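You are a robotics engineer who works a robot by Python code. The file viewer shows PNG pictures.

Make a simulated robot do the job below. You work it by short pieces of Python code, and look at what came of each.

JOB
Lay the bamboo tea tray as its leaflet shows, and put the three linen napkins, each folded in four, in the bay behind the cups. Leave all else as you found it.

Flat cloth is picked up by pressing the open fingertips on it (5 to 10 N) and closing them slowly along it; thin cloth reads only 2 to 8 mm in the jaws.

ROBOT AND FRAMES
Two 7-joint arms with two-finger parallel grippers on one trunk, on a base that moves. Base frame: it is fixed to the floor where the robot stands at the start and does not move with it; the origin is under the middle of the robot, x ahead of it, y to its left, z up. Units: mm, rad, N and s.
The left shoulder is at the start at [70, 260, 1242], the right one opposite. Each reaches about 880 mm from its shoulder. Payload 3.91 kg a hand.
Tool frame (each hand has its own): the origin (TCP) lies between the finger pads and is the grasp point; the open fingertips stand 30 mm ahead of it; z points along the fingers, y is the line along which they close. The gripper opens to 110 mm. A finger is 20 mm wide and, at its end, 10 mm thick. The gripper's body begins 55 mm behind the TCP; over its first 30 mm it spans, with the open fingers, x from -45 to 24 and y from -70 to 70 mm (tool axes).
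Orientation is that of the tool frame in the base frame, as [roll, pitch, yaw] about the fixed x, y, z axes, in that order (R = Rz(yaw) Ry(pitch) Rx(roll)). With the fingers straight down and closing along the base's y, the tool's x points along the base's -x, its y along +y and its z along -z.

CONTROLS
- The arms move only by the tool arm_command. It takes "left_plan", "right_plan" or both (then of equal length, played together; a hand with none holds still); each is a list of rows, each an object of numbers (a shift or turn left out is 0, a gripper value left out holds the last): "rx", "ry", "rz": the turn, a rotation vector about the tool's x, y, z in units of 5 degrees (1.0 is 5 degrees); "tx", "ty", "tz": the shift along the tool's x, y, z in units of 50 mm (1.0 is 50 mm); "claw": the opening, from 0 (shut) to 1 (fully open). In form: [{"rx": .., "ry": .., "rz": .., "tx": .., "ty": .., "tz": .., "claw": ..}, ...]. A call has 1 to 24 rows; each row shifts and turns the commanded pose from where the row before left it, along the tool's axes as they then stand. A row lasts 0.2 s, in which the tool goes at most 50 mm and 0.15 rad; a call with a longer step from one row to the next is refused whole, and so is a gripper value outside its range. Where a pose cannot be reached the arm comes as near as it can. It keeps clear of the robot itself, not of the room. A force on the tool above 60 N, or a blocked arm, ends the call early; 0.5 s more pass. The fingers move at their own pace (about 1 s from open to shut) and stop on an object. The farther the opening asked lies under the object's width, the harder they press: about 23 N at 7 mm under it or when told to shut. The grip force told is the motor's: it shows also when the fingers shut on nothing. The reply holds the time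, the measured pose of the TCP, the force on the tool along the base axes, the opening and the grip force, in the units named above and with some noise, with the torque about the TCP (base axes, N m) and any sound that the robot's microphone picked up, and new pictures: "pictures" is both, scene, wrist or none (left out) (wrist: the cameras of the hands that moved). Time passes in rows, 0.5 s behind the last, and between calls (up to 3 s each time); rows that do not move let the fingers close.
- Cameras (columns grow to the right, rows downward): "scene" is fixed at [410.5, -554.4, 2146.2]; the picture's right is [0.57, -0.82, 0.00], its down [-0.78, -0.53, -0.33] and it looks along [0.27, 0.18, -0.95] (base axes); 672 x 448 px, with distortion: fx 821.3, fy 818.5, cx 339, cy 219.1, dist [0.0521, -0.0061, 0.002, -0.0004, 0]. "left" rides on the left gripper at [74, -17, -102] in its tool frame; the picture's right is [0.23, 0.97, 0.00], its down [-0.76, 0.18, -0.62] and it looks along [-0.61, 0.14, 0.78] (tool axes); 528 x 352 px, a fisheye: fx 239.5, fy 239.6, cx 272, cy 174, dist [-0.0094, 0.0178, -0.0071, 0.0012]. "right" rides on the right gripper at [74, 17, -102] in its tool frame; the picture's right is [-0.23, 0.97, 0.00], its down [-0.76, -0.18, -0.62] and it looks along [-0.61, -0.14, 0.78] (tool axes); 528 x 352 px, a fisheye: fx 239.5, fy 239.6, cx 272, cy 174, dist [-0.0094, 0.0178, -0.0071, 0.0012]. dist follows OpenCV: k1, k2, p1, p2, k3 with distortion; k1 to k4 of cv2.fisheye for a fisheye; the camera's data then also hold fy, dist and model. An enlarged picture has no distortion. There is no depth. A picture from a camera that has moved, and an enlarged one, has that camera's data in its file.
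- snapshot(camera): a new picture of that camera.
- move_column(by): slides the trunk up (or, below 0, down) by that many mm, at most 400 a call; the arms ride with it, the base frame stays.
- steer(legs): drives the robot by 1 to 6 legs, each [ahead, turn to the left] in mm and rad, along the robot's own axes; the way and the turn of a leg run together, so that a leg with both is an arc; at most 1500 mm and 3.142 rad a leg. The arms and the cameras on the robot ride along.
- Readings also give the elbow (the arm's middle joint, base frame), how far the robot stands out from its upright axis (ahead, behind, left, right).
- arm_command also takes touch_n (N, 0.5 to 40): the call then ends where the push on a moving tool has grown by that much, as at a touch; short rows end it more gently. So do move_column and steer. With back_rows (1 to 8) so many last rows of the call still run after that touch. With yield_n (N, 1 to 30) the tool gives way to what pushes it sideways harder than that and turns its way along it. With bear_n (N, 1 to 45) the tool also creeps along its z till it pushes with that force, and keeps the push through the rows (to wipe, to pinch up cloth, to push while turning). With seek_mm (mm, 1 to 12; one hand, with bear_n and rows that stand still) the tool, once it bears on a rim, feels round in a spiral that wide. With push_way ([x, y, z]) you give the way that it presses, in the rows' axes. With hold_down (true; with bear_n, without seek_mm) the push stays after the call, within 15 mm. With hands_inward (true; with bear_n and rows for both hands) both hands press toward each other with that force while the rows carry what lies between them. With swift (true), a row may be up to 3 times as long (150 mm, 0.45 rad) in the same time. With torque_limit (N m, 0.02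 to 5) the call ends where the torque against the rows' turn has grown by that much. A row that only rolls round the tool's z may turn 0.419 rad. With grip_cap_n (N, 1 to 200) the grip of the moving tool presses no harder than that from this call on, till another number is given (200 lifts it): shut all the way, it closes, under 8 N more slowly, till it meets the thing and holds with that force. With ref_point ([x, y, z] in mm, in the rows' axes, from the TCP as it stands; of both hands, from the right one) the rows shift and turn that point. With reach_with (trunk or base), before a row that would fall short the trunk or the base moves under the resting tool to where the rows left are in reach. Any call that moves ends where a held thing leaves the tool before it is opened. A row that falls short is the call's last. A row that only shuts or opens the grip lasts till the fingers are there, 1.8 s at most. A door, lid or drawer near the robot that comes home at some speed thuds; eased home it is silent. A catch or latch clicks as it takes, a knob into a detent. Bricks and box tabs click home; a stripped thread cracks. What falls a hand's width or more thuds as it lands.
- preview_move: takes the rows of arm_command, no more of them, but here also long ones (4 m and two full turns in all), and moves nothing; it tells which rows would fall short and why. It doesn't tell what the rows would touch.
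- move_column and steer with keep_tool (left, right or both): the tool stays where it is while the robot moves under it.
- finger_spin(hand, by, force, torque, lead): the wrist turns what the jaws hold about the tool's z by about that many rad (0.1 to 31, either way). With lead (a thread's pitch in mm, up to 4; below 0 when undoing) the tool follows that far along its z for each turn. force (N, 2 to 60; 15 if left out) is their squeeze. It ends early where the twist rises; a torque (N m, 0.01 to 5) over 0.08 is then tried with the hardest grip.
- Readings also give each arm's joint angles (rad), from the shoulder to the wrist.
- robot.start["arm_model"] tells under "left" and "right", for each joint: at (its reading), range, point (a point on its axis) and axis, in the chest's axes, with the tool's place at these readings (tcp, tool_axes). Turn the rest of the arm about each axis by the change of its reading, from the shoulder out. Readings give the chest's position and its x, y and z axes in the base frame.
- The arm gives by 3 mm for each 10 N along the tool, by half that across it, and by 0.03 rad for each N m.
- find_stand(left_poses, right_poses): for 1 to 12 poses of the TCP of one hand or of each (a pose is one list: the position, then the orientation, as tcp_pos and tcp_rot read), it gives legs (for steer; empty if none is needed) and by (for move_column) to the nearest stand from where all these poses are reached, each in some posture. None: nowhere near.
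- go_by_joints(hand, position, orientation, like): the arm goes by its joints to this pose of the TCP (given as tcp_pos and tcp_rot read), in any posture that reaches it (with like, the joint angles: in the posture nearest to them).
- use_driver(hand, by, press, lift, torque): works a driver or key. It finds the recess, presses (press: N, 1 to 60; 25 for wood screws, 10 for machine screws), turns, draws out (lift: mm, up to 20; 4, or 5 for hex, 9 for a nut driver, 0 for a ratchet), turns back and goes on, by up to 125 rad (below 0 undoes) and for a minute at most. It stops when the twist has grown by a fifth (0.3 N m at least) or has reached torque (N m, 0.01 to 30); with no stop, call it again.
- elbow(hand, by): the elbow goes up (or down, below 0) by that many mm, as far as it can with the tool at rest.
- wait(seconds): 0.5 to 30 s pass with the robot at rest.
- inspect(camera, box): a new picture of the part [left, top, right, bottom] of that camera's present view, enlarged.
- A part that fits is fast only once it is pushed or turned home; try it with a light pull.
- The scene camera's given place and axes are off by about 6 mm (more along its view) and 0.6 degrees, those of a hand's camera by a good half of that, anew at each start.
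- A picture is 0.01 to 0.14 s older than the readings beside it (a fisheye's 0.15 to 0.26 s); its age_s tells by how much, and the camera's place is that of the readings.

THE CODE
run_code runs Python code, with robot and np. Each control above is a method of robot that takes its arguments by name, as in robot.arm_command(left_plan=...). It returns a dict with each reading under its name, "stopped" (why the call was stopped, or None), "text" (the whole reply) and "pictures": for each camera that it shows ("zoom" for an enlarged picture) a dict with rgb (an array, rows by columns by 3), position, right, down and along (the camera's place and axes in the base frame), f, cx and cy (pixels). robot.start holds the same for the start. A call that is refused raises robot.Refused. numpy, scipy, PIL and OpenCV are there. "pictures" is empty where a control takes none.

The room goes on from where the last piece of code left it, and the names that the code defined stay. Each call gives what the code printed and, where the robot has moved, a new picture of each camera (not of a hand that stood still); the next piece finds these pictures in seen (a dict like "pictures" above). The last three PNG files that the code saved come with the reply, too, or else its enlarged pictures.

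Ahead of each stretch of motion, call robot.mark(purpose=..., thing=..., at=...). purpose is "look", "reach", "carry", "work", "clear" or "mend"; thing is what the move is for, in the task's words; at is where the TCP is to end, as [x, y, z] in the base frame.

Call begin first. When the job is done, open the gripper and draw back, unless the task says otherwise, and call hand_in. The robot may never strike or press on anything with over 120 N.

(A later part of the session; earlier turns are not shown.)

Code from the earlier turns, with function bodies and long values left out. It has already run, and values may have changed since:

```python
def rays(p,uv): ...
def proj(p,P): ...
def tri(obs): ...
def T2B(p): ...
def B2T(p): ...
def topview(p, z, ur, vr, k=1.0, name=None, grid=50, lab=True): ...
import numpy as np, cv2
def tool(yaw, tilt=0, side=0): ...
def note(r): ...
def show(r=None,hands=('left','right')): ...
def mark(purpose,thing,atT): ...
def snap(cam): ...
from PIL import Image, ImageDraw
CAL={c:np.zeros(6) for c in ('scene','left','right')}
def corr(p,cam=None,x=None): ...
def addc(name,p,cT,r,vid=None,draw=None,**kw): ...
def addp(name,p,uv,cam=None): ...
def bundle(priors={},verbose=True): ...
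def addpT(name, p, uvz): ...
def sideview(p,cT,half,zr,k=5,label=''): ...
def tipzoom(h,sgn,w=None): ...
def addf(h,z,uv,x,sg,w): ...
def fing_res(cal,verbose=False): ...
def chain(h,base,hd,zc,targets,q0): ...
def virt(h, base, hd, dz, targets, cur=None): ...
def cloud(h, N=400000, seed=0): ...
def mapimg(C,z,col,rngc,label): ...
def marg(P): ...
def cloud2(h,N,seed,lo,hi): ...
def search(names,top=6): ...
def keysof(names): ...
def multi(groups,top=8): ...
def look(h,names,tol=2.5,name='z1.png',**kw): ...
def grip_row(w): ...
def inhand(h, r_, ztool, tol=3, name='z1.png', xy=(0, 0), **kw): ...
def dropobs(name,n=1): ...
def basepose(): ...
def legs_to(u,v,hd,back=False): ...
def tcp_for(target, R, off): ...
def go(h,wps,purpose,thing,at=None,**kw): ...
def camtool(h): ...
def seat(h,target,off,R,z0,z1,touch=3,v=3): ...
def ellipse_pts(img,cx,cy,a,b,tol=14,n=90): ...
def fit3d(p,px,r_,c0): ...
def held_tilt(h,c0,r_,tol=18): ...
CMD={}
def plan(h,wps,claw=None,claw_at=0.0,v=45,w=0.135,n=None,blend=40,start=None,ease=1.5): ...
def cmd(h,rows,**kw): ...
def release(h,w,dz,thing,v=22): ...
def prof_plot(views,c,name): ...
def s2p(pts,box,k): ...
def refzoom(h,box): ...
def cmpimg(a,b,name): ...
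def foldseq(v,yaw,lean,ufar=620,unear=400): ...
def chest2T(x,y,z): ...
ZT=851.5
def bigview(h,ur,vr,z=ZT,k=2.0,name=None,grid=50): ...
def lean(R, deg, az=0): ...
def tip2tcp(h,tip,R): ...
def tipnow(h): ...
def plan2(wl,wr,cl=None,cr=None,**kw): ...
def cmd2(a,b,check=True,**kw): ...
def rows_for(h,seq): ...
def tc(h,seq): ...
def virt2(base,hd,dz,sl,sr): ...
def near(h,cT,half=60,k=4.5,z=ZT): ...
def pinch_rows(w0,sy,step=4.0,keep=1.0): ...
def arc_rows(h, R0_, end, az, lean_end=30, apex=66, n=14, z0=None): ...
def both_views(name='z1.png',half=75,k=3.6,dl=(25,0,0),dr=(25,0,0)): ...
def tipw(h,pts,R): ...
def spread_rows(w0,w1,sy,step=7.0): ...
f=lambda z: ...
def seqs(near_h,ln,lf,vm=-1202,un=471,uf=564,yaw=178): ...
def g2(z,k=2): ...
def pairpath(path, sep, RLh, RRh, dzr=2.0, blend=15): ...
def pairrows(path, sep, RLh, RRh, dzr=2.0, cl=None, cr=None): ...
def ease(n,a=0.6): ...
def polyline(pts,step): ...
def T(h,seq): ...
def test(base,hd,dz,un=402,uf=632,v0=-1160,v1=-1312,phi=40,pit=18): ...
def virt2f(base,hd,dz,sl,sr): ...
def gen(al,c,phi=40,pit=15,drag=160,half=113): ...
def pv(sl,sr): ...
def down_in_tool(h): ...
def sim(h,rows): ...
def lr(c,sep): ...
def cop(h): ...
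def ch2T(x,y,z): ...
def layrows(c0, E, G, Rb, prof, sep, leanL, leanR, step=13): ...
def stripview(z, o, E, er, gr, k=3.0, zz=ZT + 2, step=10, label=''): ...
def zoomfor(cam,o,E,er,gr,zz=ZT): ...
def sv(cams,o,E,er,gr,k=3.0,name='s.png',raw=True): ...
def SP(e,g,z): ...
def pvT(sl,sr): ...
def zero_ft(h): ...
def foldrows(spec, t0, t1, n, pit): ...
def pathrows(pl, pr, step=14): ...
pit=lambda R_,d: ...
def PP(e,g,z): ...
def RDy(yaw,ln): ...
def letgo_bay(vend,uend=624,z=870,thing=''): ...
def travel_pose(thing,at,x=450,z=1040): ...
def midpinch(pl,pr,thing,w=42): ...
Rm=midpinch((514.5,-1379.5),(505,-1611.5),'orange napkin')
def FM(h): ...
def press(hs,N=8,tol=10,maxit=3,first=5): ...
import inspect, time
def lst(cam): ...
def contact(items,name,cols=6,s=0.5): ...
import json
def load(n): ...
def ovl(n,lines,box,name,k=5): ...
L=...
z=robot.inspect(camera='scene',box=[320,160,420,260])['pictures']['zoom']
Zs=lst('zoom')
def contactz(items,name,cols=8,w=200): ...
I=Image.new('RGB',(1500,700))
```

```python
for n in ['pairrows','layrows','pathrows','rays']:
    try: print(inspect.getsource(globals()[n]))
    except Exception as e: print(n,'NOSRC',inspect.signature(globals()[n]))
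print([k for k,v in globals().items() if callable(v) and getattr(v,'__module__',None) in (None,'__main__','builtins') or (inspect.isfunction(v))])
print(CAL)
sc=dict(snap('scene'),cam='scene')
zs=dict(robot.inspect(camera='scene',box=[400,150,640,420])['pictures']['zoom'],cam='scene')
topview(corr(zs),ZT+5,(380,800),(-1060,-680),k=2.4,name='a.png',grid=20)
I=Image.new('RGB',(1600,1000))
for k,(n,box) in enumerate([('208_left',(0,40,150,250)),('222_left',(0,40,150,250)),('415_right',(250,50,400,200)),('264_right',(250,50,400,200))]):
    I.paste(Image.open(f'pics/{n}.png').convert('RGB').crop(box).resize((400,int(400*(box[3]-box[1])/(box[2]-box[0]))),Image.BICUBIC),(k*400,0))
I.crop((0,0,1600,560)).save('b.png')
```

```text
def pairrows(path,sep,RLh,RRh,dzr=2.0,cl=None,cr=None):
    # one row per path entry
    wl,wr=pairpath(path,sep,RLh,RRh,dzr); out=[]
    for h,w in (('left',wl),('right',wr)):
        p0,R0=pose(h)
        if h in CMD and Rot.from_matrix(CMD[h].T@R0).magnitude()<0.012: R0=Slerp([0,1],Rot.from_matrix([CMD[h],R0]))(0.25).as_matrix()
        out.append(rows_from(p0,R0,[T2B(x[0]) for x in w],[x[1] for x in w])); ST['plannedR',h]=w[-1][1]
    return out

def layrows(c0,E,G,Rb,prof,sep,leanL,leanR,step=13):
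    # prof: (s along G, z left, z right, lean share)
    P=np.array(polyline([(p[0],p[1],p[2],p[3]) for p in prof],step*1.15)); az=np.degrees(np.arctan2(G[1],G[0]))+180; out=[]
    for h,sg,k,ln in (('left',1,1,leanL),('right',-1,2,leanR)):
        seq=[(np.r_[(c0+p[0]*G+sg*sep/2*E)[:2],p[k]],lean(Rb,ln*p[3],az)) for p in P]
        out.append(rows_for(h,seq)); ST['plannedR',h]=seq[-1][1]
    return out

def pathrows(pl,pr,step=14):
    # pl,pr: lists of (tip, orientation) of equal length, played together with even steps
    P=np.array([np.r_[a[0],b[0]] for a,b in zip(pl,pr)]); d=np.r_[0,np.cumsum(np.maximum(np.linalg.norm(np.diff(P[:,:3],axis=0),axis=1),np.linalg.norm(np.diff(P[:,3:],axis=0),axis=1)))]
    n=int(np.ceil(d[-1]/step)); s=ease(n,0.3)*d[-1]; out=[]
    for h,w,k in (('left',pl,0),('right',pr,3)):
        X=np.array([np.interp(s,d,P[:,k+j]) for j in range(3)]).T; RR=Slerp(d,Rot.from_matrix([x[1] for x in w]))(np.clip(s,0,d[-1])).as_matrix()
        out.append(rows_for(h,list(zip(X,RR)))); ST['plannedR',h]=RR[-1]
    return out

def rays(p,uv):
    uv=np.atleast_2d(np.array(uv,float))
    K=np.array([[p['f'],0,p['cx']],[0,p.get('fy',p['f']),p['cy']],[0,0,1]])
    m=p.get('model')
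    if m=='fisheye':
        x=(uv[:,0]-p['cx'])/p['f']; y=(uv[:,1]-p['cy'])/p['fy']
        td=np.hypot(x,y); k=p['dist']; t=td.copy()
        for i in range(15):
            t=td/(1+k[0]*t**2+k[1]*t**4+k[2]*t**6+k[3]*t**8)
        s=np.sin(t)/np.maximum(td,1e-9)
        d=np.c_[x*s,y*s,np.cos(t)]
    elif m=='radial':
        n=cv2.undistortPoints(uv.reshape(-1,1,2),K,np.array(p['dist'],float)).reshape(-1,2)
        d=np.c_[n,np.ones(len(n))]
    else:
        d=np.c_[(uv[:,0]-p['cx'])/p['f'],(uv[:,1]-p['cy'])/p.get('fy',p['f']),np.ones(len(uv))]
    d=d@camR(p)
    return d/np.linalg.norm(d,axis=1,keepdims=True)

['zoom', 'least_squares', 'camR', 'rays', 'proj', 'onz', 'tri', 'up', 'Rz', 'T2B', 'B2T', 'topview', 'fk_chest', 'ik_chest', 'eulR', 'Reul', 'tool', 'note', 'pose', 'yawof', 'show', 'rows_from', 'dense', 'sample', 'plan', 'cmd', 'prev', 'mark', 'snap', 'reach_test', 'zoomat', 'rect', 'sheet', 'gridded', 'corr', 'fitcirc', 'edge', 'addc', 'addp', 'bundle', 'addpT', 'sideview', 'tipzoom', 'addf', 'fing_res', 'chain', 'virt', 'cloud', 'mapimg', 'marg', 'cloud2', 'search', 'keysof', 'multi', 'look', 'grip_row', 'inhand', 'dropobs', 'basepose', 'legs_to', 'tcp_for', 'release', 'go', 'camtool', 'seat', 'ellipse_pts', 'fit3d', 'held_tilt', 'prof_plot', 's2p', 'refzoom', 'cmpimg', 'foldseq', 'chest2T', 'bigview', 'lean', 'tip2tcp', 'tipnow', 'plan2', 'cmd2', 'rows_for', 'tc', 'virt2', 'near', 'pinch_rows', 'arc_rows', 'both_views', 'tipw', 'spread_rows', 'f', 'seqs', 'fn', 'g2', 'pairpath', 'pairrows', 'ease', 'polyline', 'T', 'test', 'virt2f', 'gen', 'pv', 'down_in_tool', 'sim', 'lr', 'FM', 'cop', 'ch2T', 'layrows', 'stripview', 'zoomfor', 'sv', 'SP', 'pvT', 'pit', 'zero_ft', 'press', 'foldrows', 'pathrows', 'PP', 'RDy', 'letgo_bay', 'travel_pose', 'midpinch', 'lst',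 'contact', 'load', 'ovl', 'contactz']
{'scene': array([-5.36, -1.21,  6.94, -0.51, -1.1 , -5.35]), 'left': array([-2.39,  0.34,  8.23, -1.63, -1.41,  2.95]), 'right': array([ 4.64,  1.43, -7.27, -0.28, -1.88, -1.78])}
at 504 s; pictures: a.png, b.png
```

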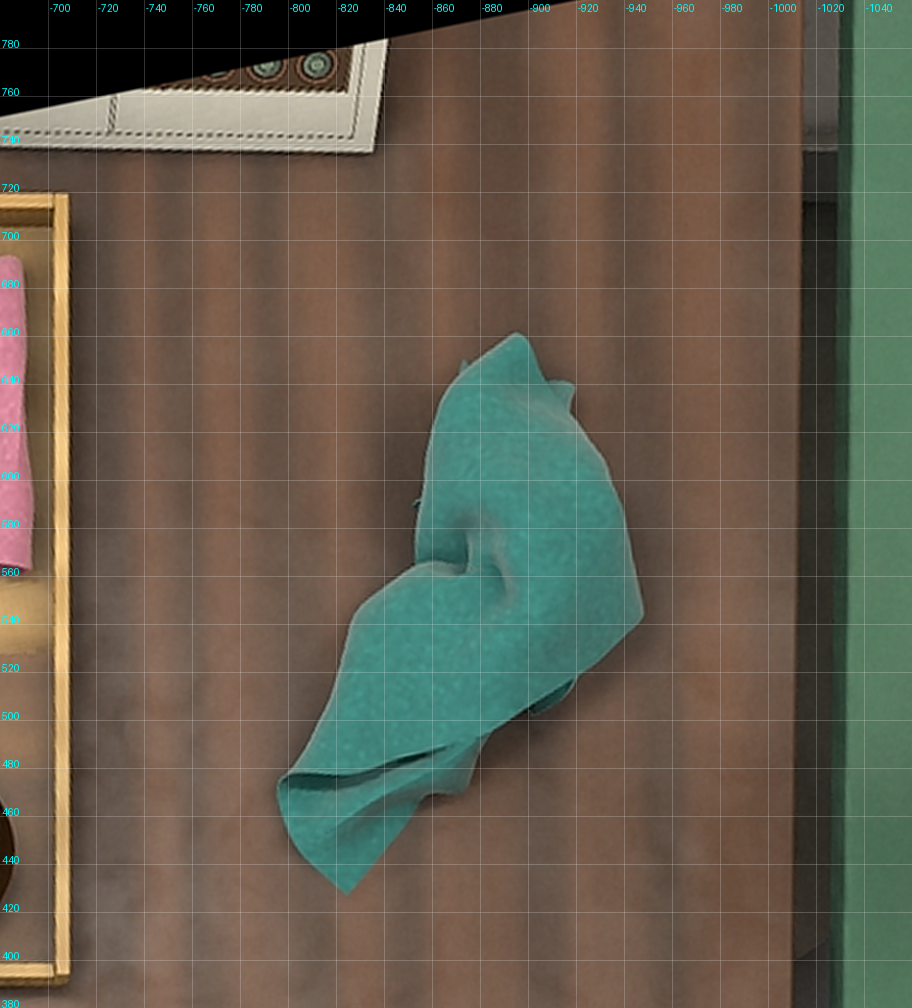

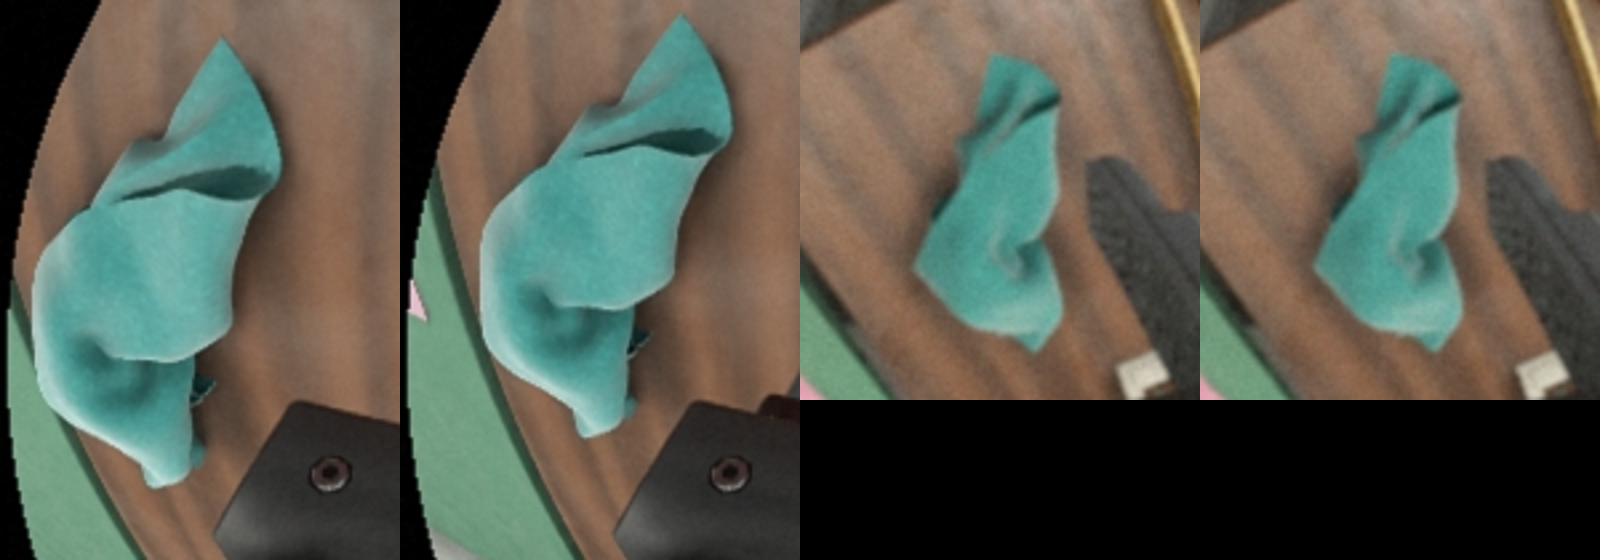

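```python
bp,hd=basepose(); R=tool(270+hd)
tl=tipnow('left'); tr=tipnow('right')
wl=[(tip2tcp('left',tl+[-3,0,50],Rm),Rm,30),(tip2tcp('left',ch2T(450,118,1030),R),R)]
wr=[(tip2tcp('right',tr+[-3,2,50],Rm),Rm,30),(tip2tcp('right',ch2T(450,-118,1030),R),R)]
a,b=plan2(wl,wr,cl=44,cr=44,v=45,claw_at=0.3)
mark('clear','orange cloth of the other kit',wl[-1][0]); r=cmd2(a,b)
legs=legs_to(25,-870,0); print(legs)
mark('reach','teal napkin',(470,-760,1060))
r=note(robot.steer(legs=legs)); CMD.clear(); show(r); print(basepose())
```

```text
t 505.9 stopped: None
left T [  490.1 -1378.7  1059.4] yaw -92.6 z [0.005, -0.003, -1.0] F [-0.1 -0.1 -0.4] M [ 0.   -0.02 -0.01] w 43.7 g 0.1 q [ 2.04  0.3  -1.91  2.05 -1.2   0.31  1.74] elb [  456. -1150.  1394.]
right T [  478.6 -1615.1  1058.5] yaw -93.0 z [0.002, 0.004, -1.0] F [0.2 0.  0. ] M [-0.01  0.04 -0.01] w 44.5 g 0.0 q [ 2.06  0.3  -1.93  2.05 -1.17  0.31 -1.41] elb [  420. -1837.  1399.]
  | left joints allow a turn about the tool's z of: [4.712, -1.222]
  | right joints allow a turn about the tool's z of: [4.363, -1.571]
  | stops so far: 3, the hardest at 73 N
[[0.0, 1.6381690054486422], [604.2763762627062, 0.0], [0.0, -1.5875378041806087]]
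t 517.3 stopped: None
left T [ 493.9 -757.2 1059. ] yaw -91.7 z [-0.002, -0.002, -1.0] F [ 0.   0.1 -0.5] M [-0.02 -0.01 -0.02] w 43.7 g 0.0 q [ 2.04  0.3  -1.91  2.04 -1.2   0.31  1.73] elb [ 456. -530. 1393.]
right T [ 486.9 -993.8 1057.9] yaw -92.0 z [-0.0, 0.002, -1.0] F [ 0.5 -0.   0.2] M [ 0.01  0.09 -0.01] w 44.5 g 0.1 q [ 2.05  0.3  -1.93  2.04 -1.17  0.31 -1.41] elb [  431. -1217.  1398.]
  | stops so far: 3, the hardest at 73 N
(array([  40.36, -860.28, 1235.7 ]), np.float64(-1.9252193066833745))
at 517 s; pictures: scene, right, left
```

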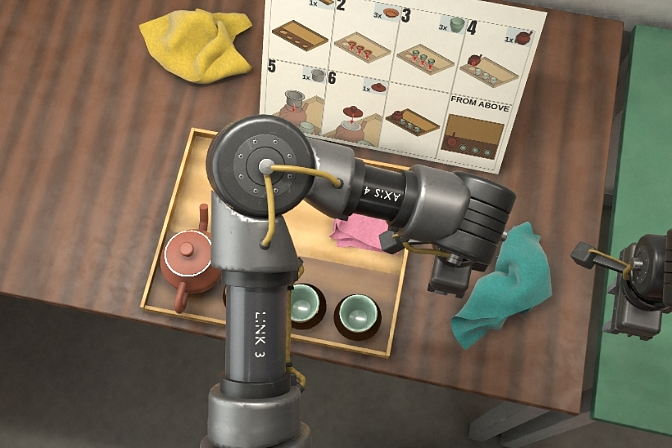

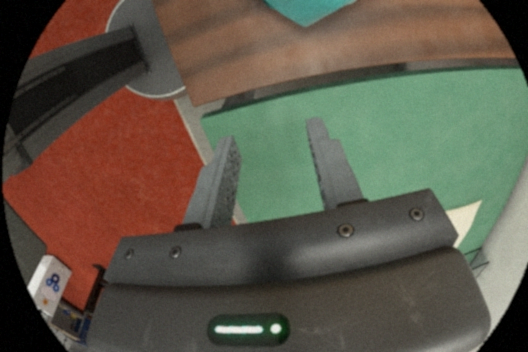

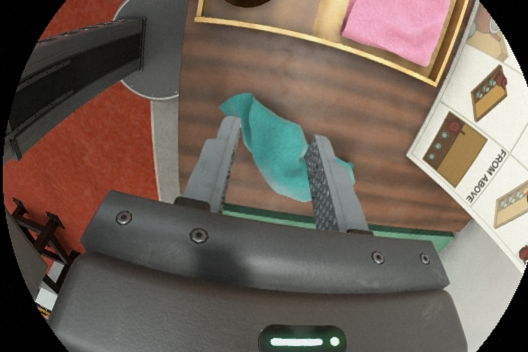

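```python
zl=dict(robot.inspect(camera='left',box=[205,70,365,220])['pictures']['zoom'],cam='left'); Image.fromarray(g2(zl)).save('a.png')
zr=dict(robot.inspect(camera='right',box=[200,0,400,50])['pictures']['zoom'],cam='right'); Image.fromarray(g2(zr)).save('b.png')
print({k:v for k,v in zr.items() if k!='rgb'})
```

```text
{'position': array([ 830.3, -643.2, 1158.8]), 'right': array([ 0.99,  0.14, -0.  ]), 'down': array([ 0.11, -0.78,  0.62]), 'along': array([ 0.09, -0.61, -0.78]), 'f': 466.5, 'cx': 178.7, 'cy': 634.8, 'age_s': 0.204, 'cam': 'right'}
at 517 s; pictures: a.png, b.png
```

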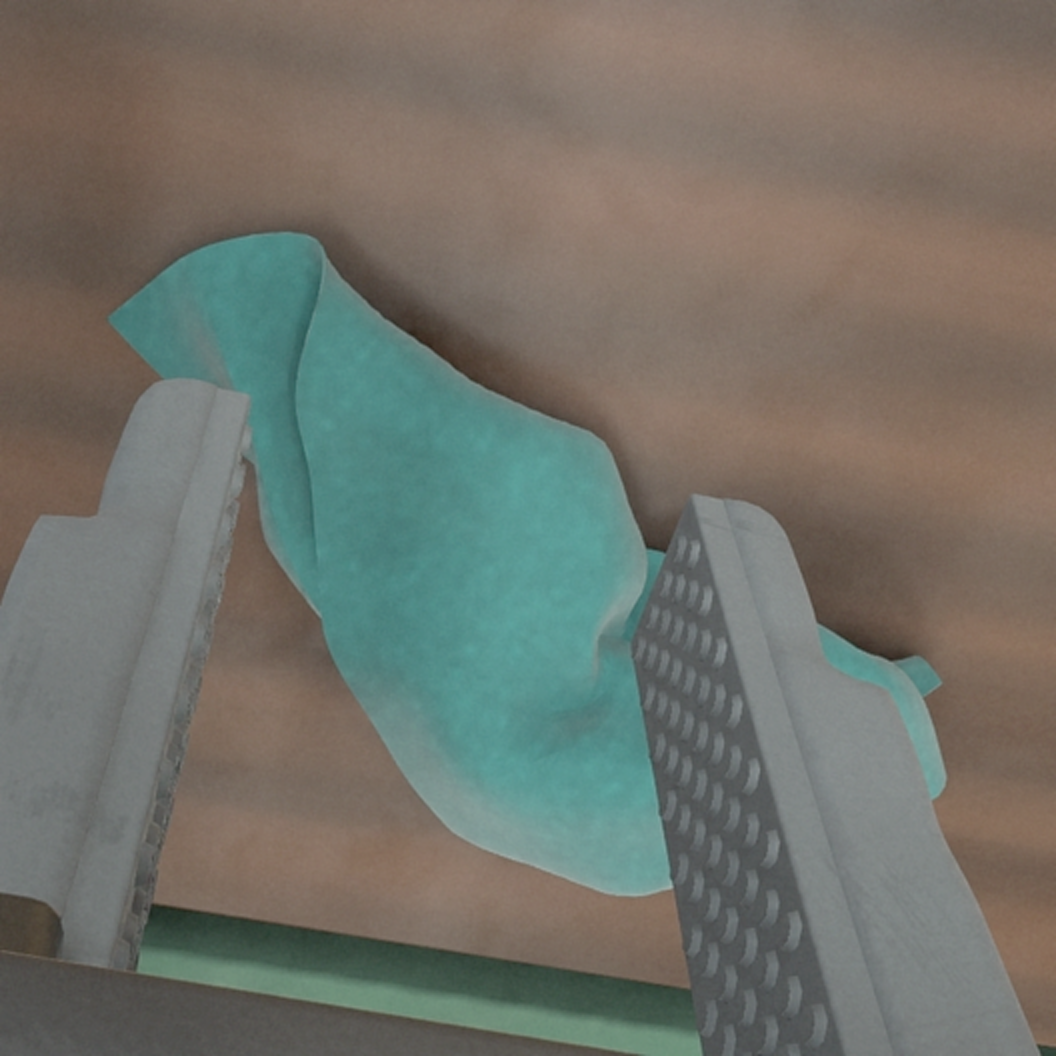

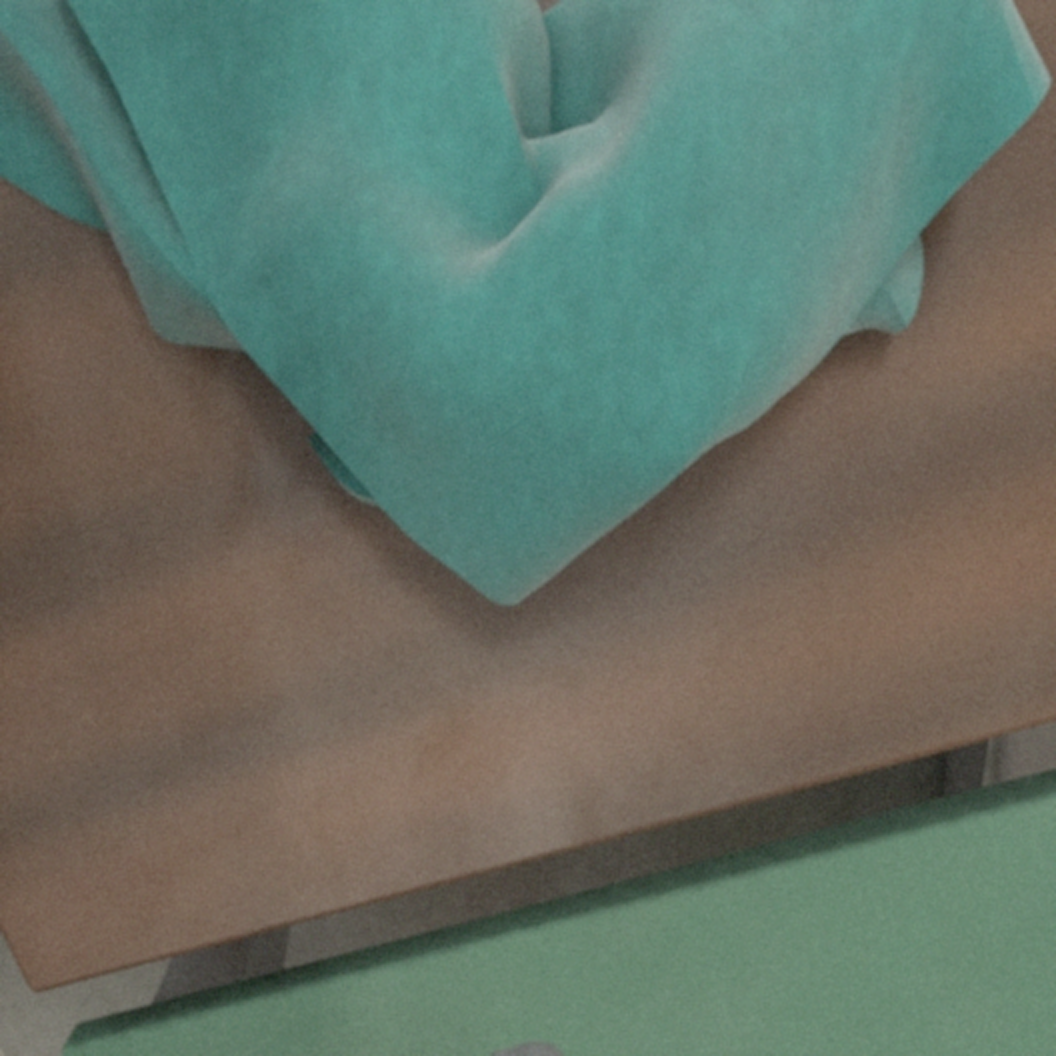

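```python
zs=dict(robot.inspect(camera='scene',box=[440,280,530,355])['pictures']['zoom'],cam='scene'); Image.fromarray(g2(zs)).save('a.png')
def pk(z,xy,k=2): return (corr(z),[(xy[0]+0.5)/k-0.5,(xy[1]+0.5)/k-0.5])
def tri2(*obs,k=2):
    X,res=tri([pk(z,xy,k) for z,xy in obs]); print(B2T(X).round(1),res.round(1)); return B2T(X)
def at_z(z,xy,zz,k=2):
    p,uv=pk(z,xy,k); d=rays(p,uv)[0]; return B2T(p['position']+d*(zz-p['position'][2])/d[2])
for zz in (852,857,862,867): print(zz,at_z(zl,(109,318),zz).round(1))
zl2=dict(robot.inspect(camera='left',box=[210,80,280,140])['pictures']['zoom'],cam='left'); Image.fromarray(g2(zl2)).save('b.png')
```

```text
852 [ 429.8 -822.1  852. ]
857 [ 430.6 -819.8  857. ]
862 [ 431.4 -817.6  862. ]
867 [ 432.2 -815.3  867. ]
at 517 s; pictures: a.png, b.png
```

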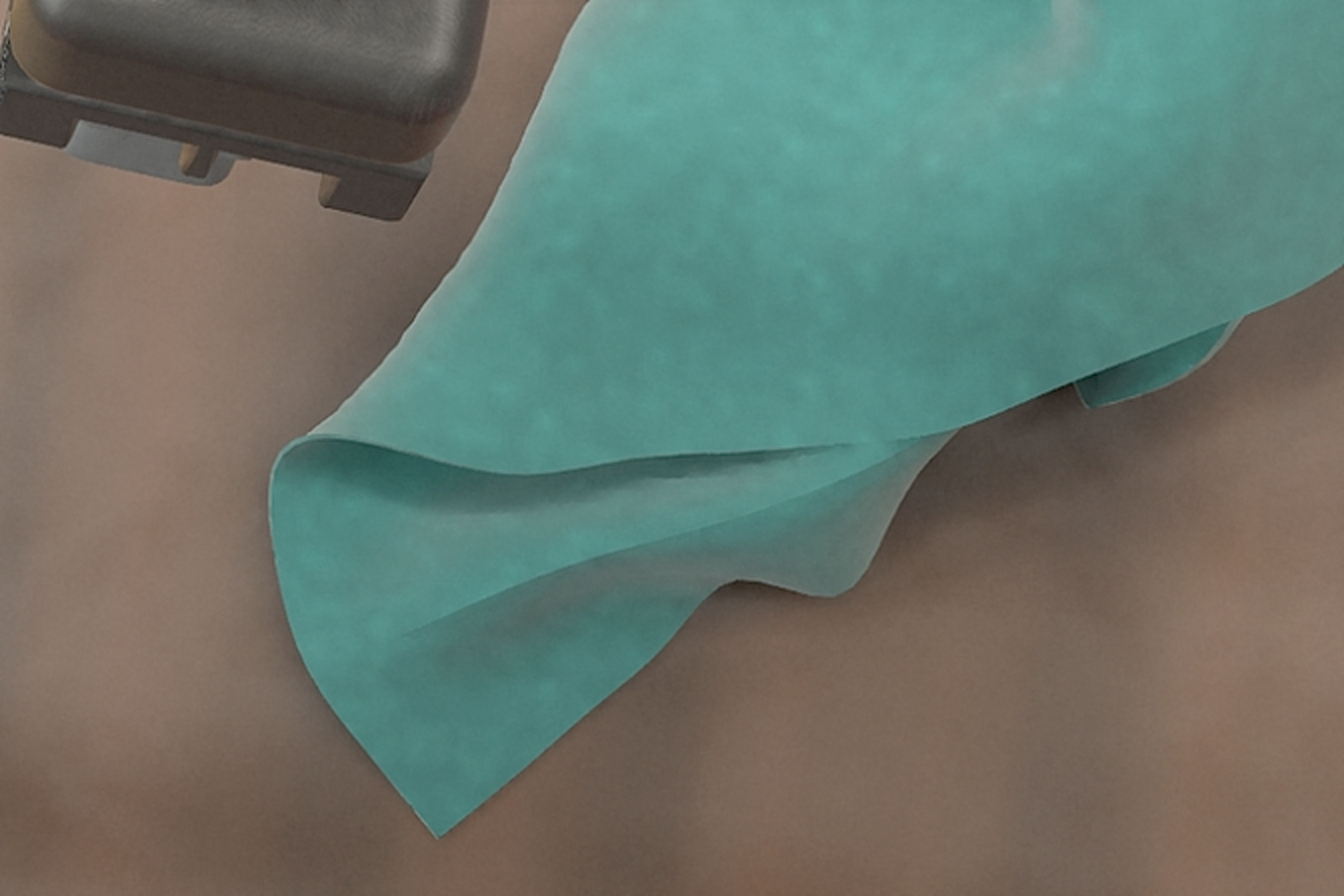

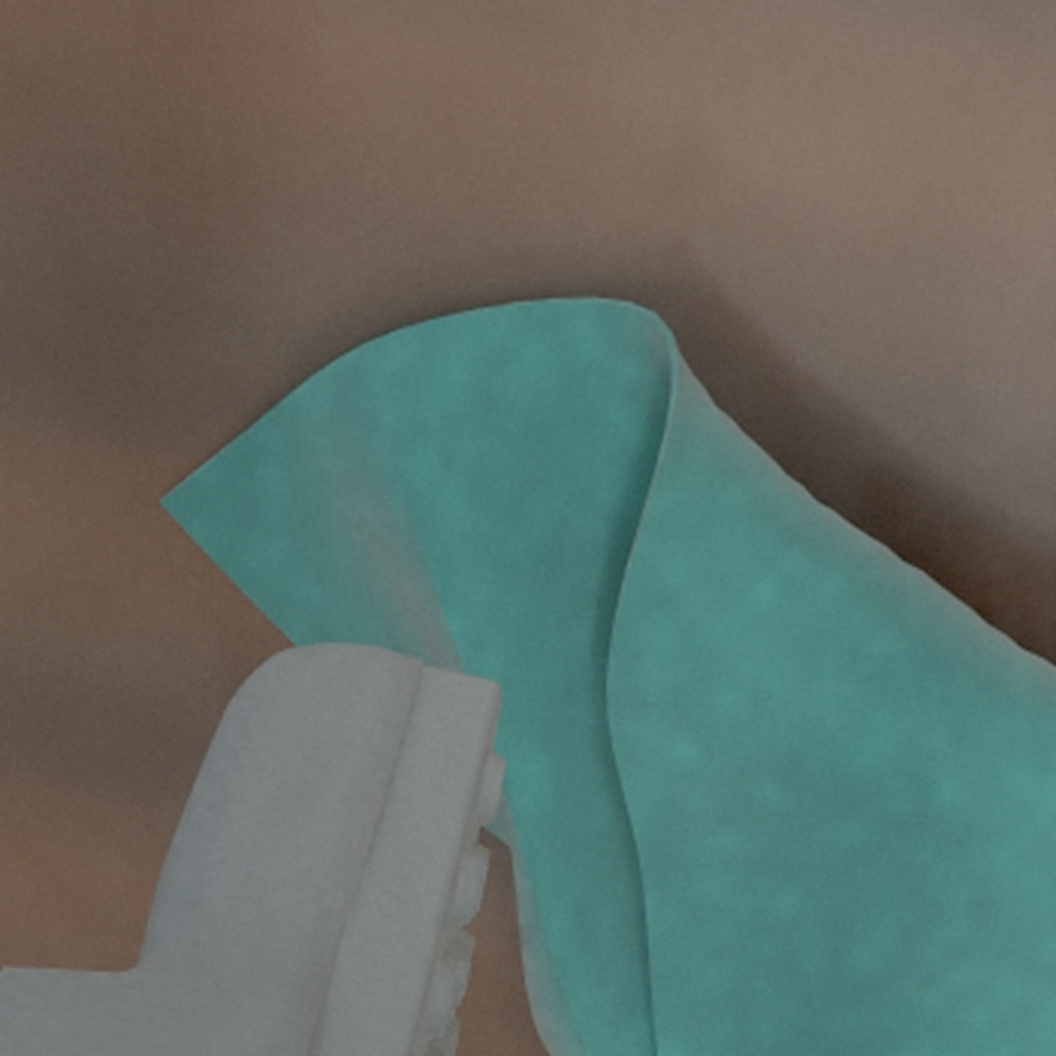

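```python
def uv(az): return np.array([np.cos(np.radians(az)),np.sin(np.radians(az)),0.])
D1=np.array([429.,-823,0]); w=24
c=D1+(7+w/2)*uv(48)+12*uv(-42); R=tool(318); print(c)
wl=[(tip2tcp('left',(c[0],c[1],900),R),R,30),(tip2tcp('left',(c[0],c[1],868),R),R)]
r=go('left',wl,'reach','teal napkin',claw=w,v=38); zero_ft('left')
t0=time.time(); r=robot.wait(seconds=0.5); print('wall',time.time()-t0)
zl=dict(robot.inspect(camera='left',box=[190,60,370,220])['pictures']['zoom'],cam='left'); Image.fromarray(g2(zl)).save('a.png')
```

```text
[ 450.63 -816.91    0.  ]
rows 9
t 519.4 stopped: None
left T [ 449.6 -816.1  897.8] yaw -41.9 z [0.0, -0.003, -1.0] F [ 0.1 -0.  -0.1] M [-0.01  0.   -0.02] w 23.7 g 0.2 q [ 1.66  0.1  -1.98  1.99 -1.16 -0.07  2.73] elb [ 498. -607. 1259.]
  | left joints allow a turn about the tool's z of: [5.76, -0.175]
  | stops so far: 3, the hardest at 73 N
wall 0.20739221572875977
at 520 s; pictures: scene, left, a.png
```

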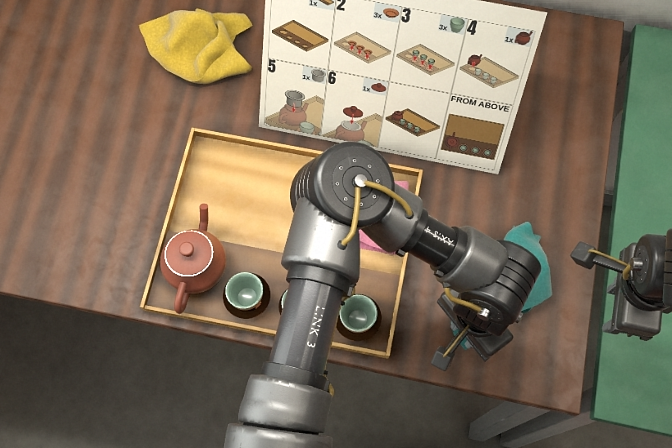

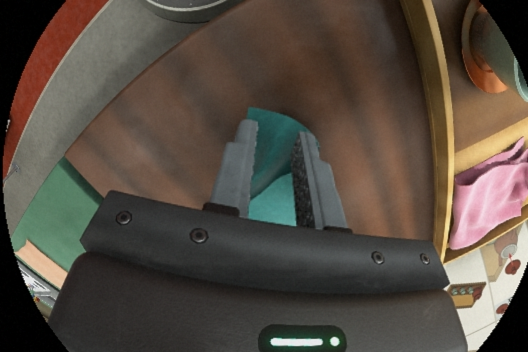

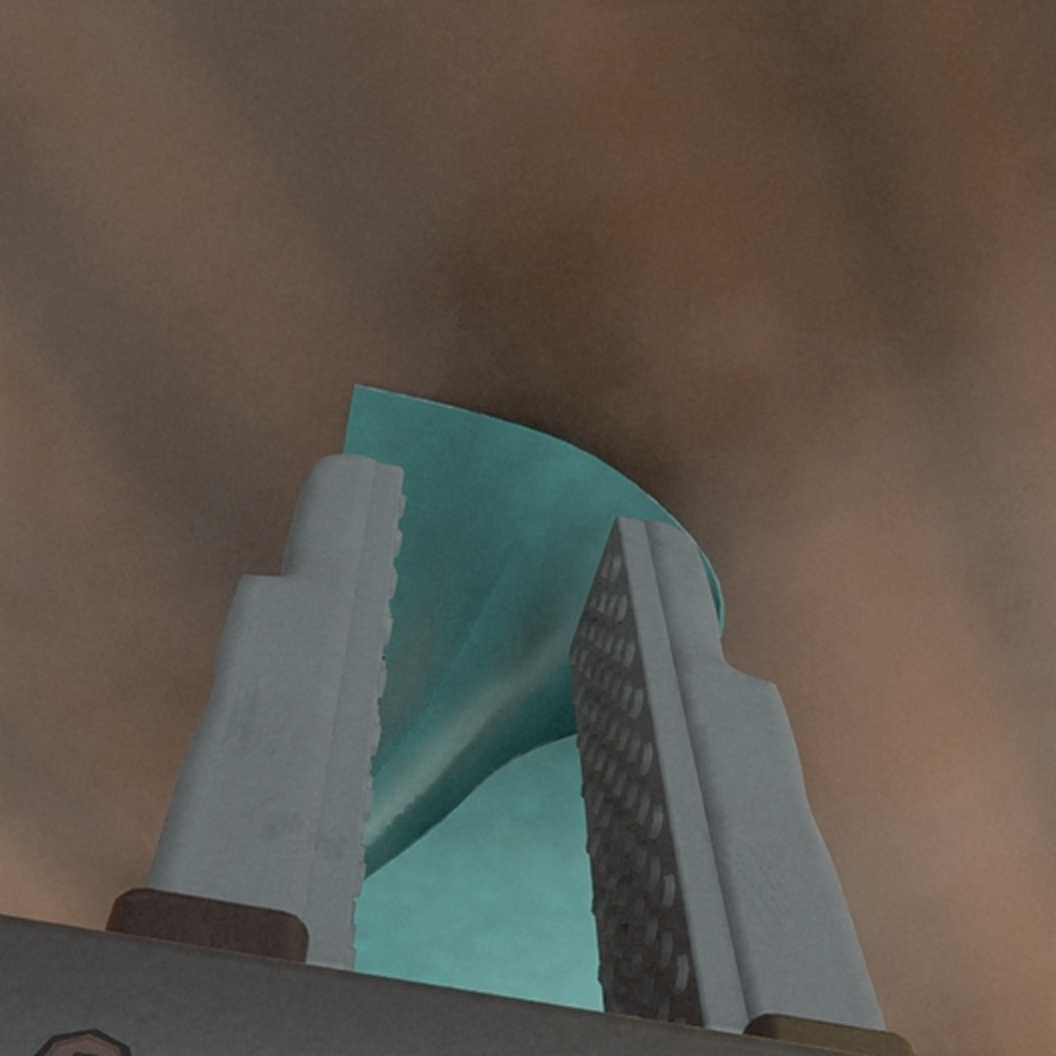

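```python
mark('work','teal napkin',(c[0],c[1],881))
t0=time.time(); r=press(['left'],N=7,first=7,tol=7); print('wall',time.time()-t0); print(tipnow('left'))
rows=[dict(claw=float(x/110)) for x in (20.5,17,13.5)]+[{}]
t0=time.time(); r=note(robot.arm_command(left_plan=rows,bear_n=7)); print('wall',time.time()-t0); show(r,['left'])
zl=dict(robot.inspect(camera='left',box=[190,60,370,220])['pictures']['zoom'],cam='left'); Image.fromarray(g2(zl)).save('a.png')
```

```text
{'left': (30.0, 0.9)}
{'left': (2.3, 8.7)}
wall 1.667466640472412
[ 449.99 -816.74  851.65]
wall 1.1475872993469238
t 524.0 stopped: None
left T [ 448.8 -816.9  881.6] yaw -42.0 z [0.004, -0.003, -1.0] F [-0.2  0.6  8.3] M [ 0.03  0.02 -0.01] w 12.5 g 1.3 q [ 1.63  0.09 -2.    1.96 -1.15 -0.11  2.7 ] elb [ 498. -609. 1245.]
  | left joints allow a turn about the tool's z of: [5.76, -0.349]
  | stops so far: 3, the hardest at 73 N
at 524 s; pictures: scene, left, a.png
```

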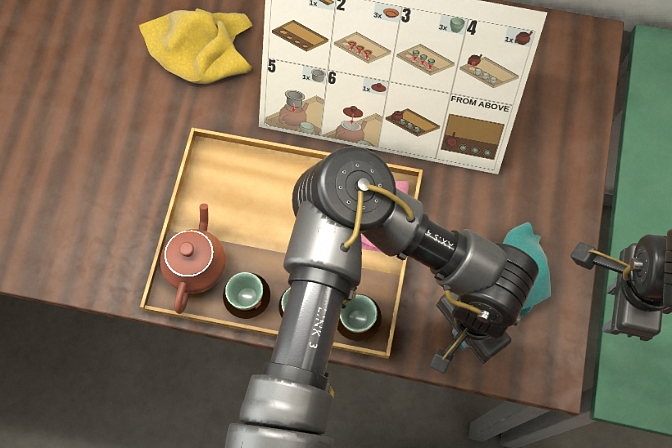

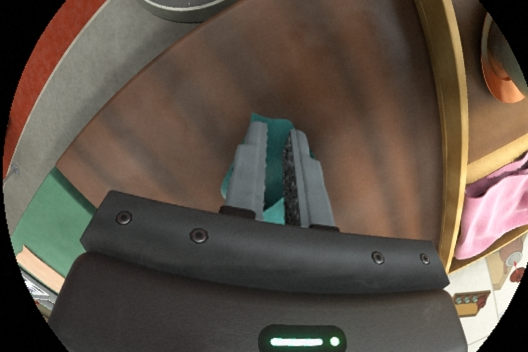

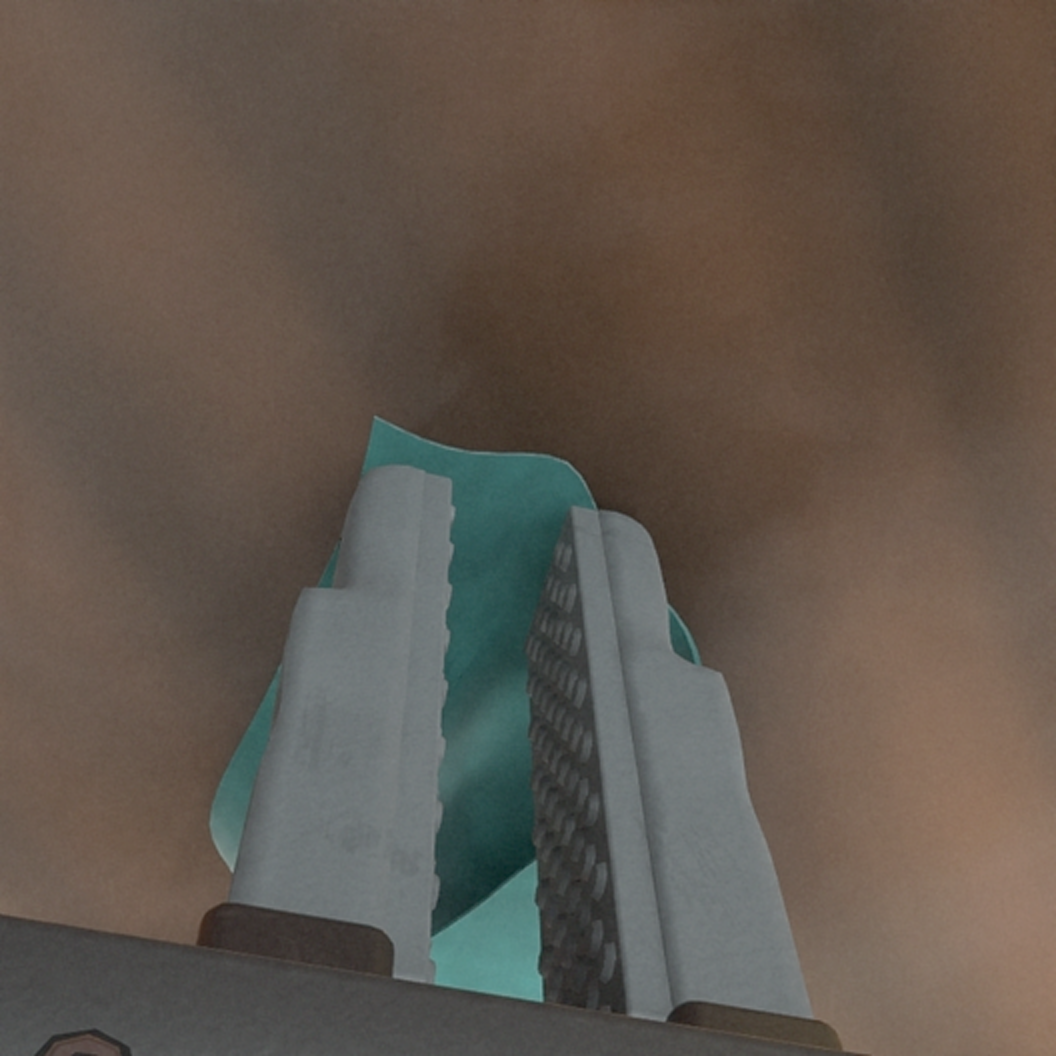

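```python
rows=[dict(claw=float(x/110)) for x in (9,5,0)]+[{},{}]
t0=time.time(); r=note(robot.arm_command(left_plan=rows,bear_n=7)); print('wall',time.time()-t0); show(r,['left'])
zl=dict(robot.inspect(camera='left',box=[210,80,340,210])['pictures']['zoom'],cam='left'); Image.fromarray(g2(zl)).save('a.png')
```

```text
wall 1.7154560089111328
t 525.9 stopped: None
left T [ 449.3 -816.9  881.6] yaw -42.1 z [-0.0, -0.0, -1.0] F [-0.6  0.8  8.4] M [ 0.01 -0.    0.  ] w 1.5 g 23.0 q [ 1.63  0.09 -2.    1.96 -1.16 -0.1   2.7 ] elb [ 498. -610. 1244.]
  | left joints allow a turn about the tool's z of: [5.76, -0.349]
  | stops so far: 3, the hardest at 73 N
at 526 s; pictures: scene, left, a.png
```

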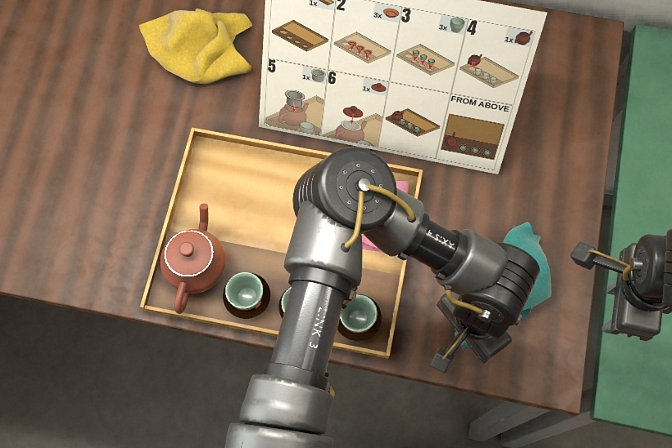

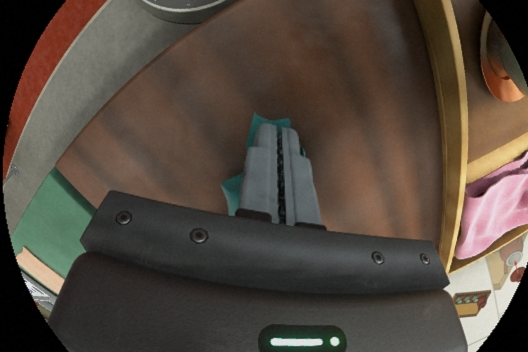

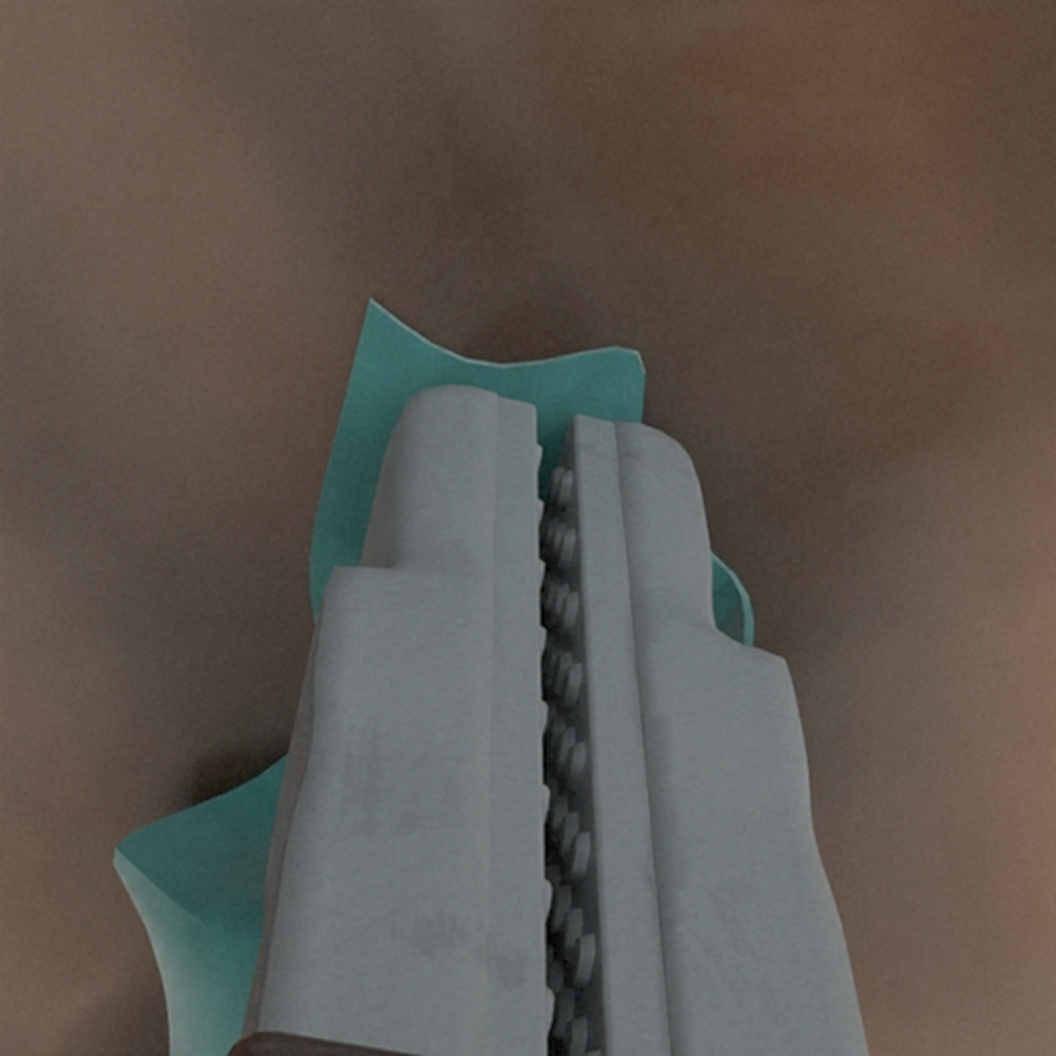

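```python
RL=tool(268); t=tipnow('left')
RH=lean(tool(268),70,88)
for zt in (1150,1190,1220):
    wl=[(tip2tcp('left',t+[8,-4,60],tool(312)),tool(312),40),(tip2tcp('left',(490,-850,1000),tool(295)),tool(295),80),(tip2tcp('left',(490,-850,zt),RL),RL)]
    wr=[(tip2tcp('right',(480,-1030,1030),RH),RH)]
    a,b=plan2(wl,wr,cr=50,v=35); print(zt,len(a),robot.preview_move(left_plan=a,right_plan=b)['text'][:300])
print(B2T(RH[:,2]),B2T(RH[:,0]))
```

```text
1150 11 every row is in reach
1190 12 every row is in reach
1220 13 every row is in reach
[ 0.03  0.94 -0.34] [0.01 0.34 0.94]
at 526 s; pictures: scene
```

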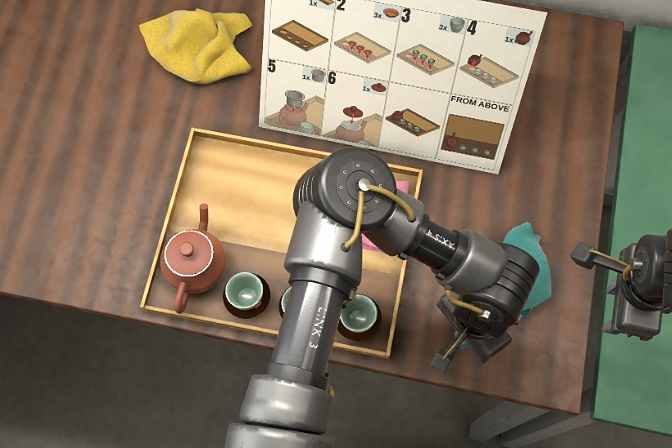

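```python
a,b=plan2(wl,wr,cr=50,v=28); print(len(a))
mark('carry','teal napkin',wl[-1][0]); t0=time.time(); r=cmd2(a+[{}],b+[{}]); print(time.time()-t0)
zr=dict(robot.inspect(camera='right',box=[170,0,370,170])['pictures']['zoom'],cam='right'); Image.fromarray(g2(zr)).save('a.png')
zl=dict(robot.inspect(camera='left',box=[170,0,370,200])['pictures']['zoom'],cam='left'); Image.fromarray(g2(zl)).save('b.png')
```

```text
15
t 529.3 stopped: None
left T [ 488.7 -848.8 1247.9] yaw -91.8 z [0.0, -0.003, -1.0] F [ 0.1  0.1 -0.6] M [-0.02  0.01  0.01] w 1.5 g 23.3 q [ 2.44  0.06 -1.88  1.67 -1.22  0.84  1.63] elb [ 371. -618. 1519.]
right T [  478.8 -1059.3  1038.7] yaw -91.8 z [0.029, 0.939, -0.342] F [ 1.5 -1.3  0.9] M [-0.06  0.09  0.17] w 50.5 g 0.0 q [ 1.46  1.12 -1.8   2.06 -0.27  0.52 -2.02] elb [  282. -1456.  1209.]
  | left joints allow a turn about the tool's z of: [5.061, -1.396]
  | right joints allow a turn about the tool's z of: [5.061, -0.873]
  | stops so far: 3, the hardest at 73 N
4.341011047363281
at 530 s; pictures: scene, right, left, a.png, b.png
```

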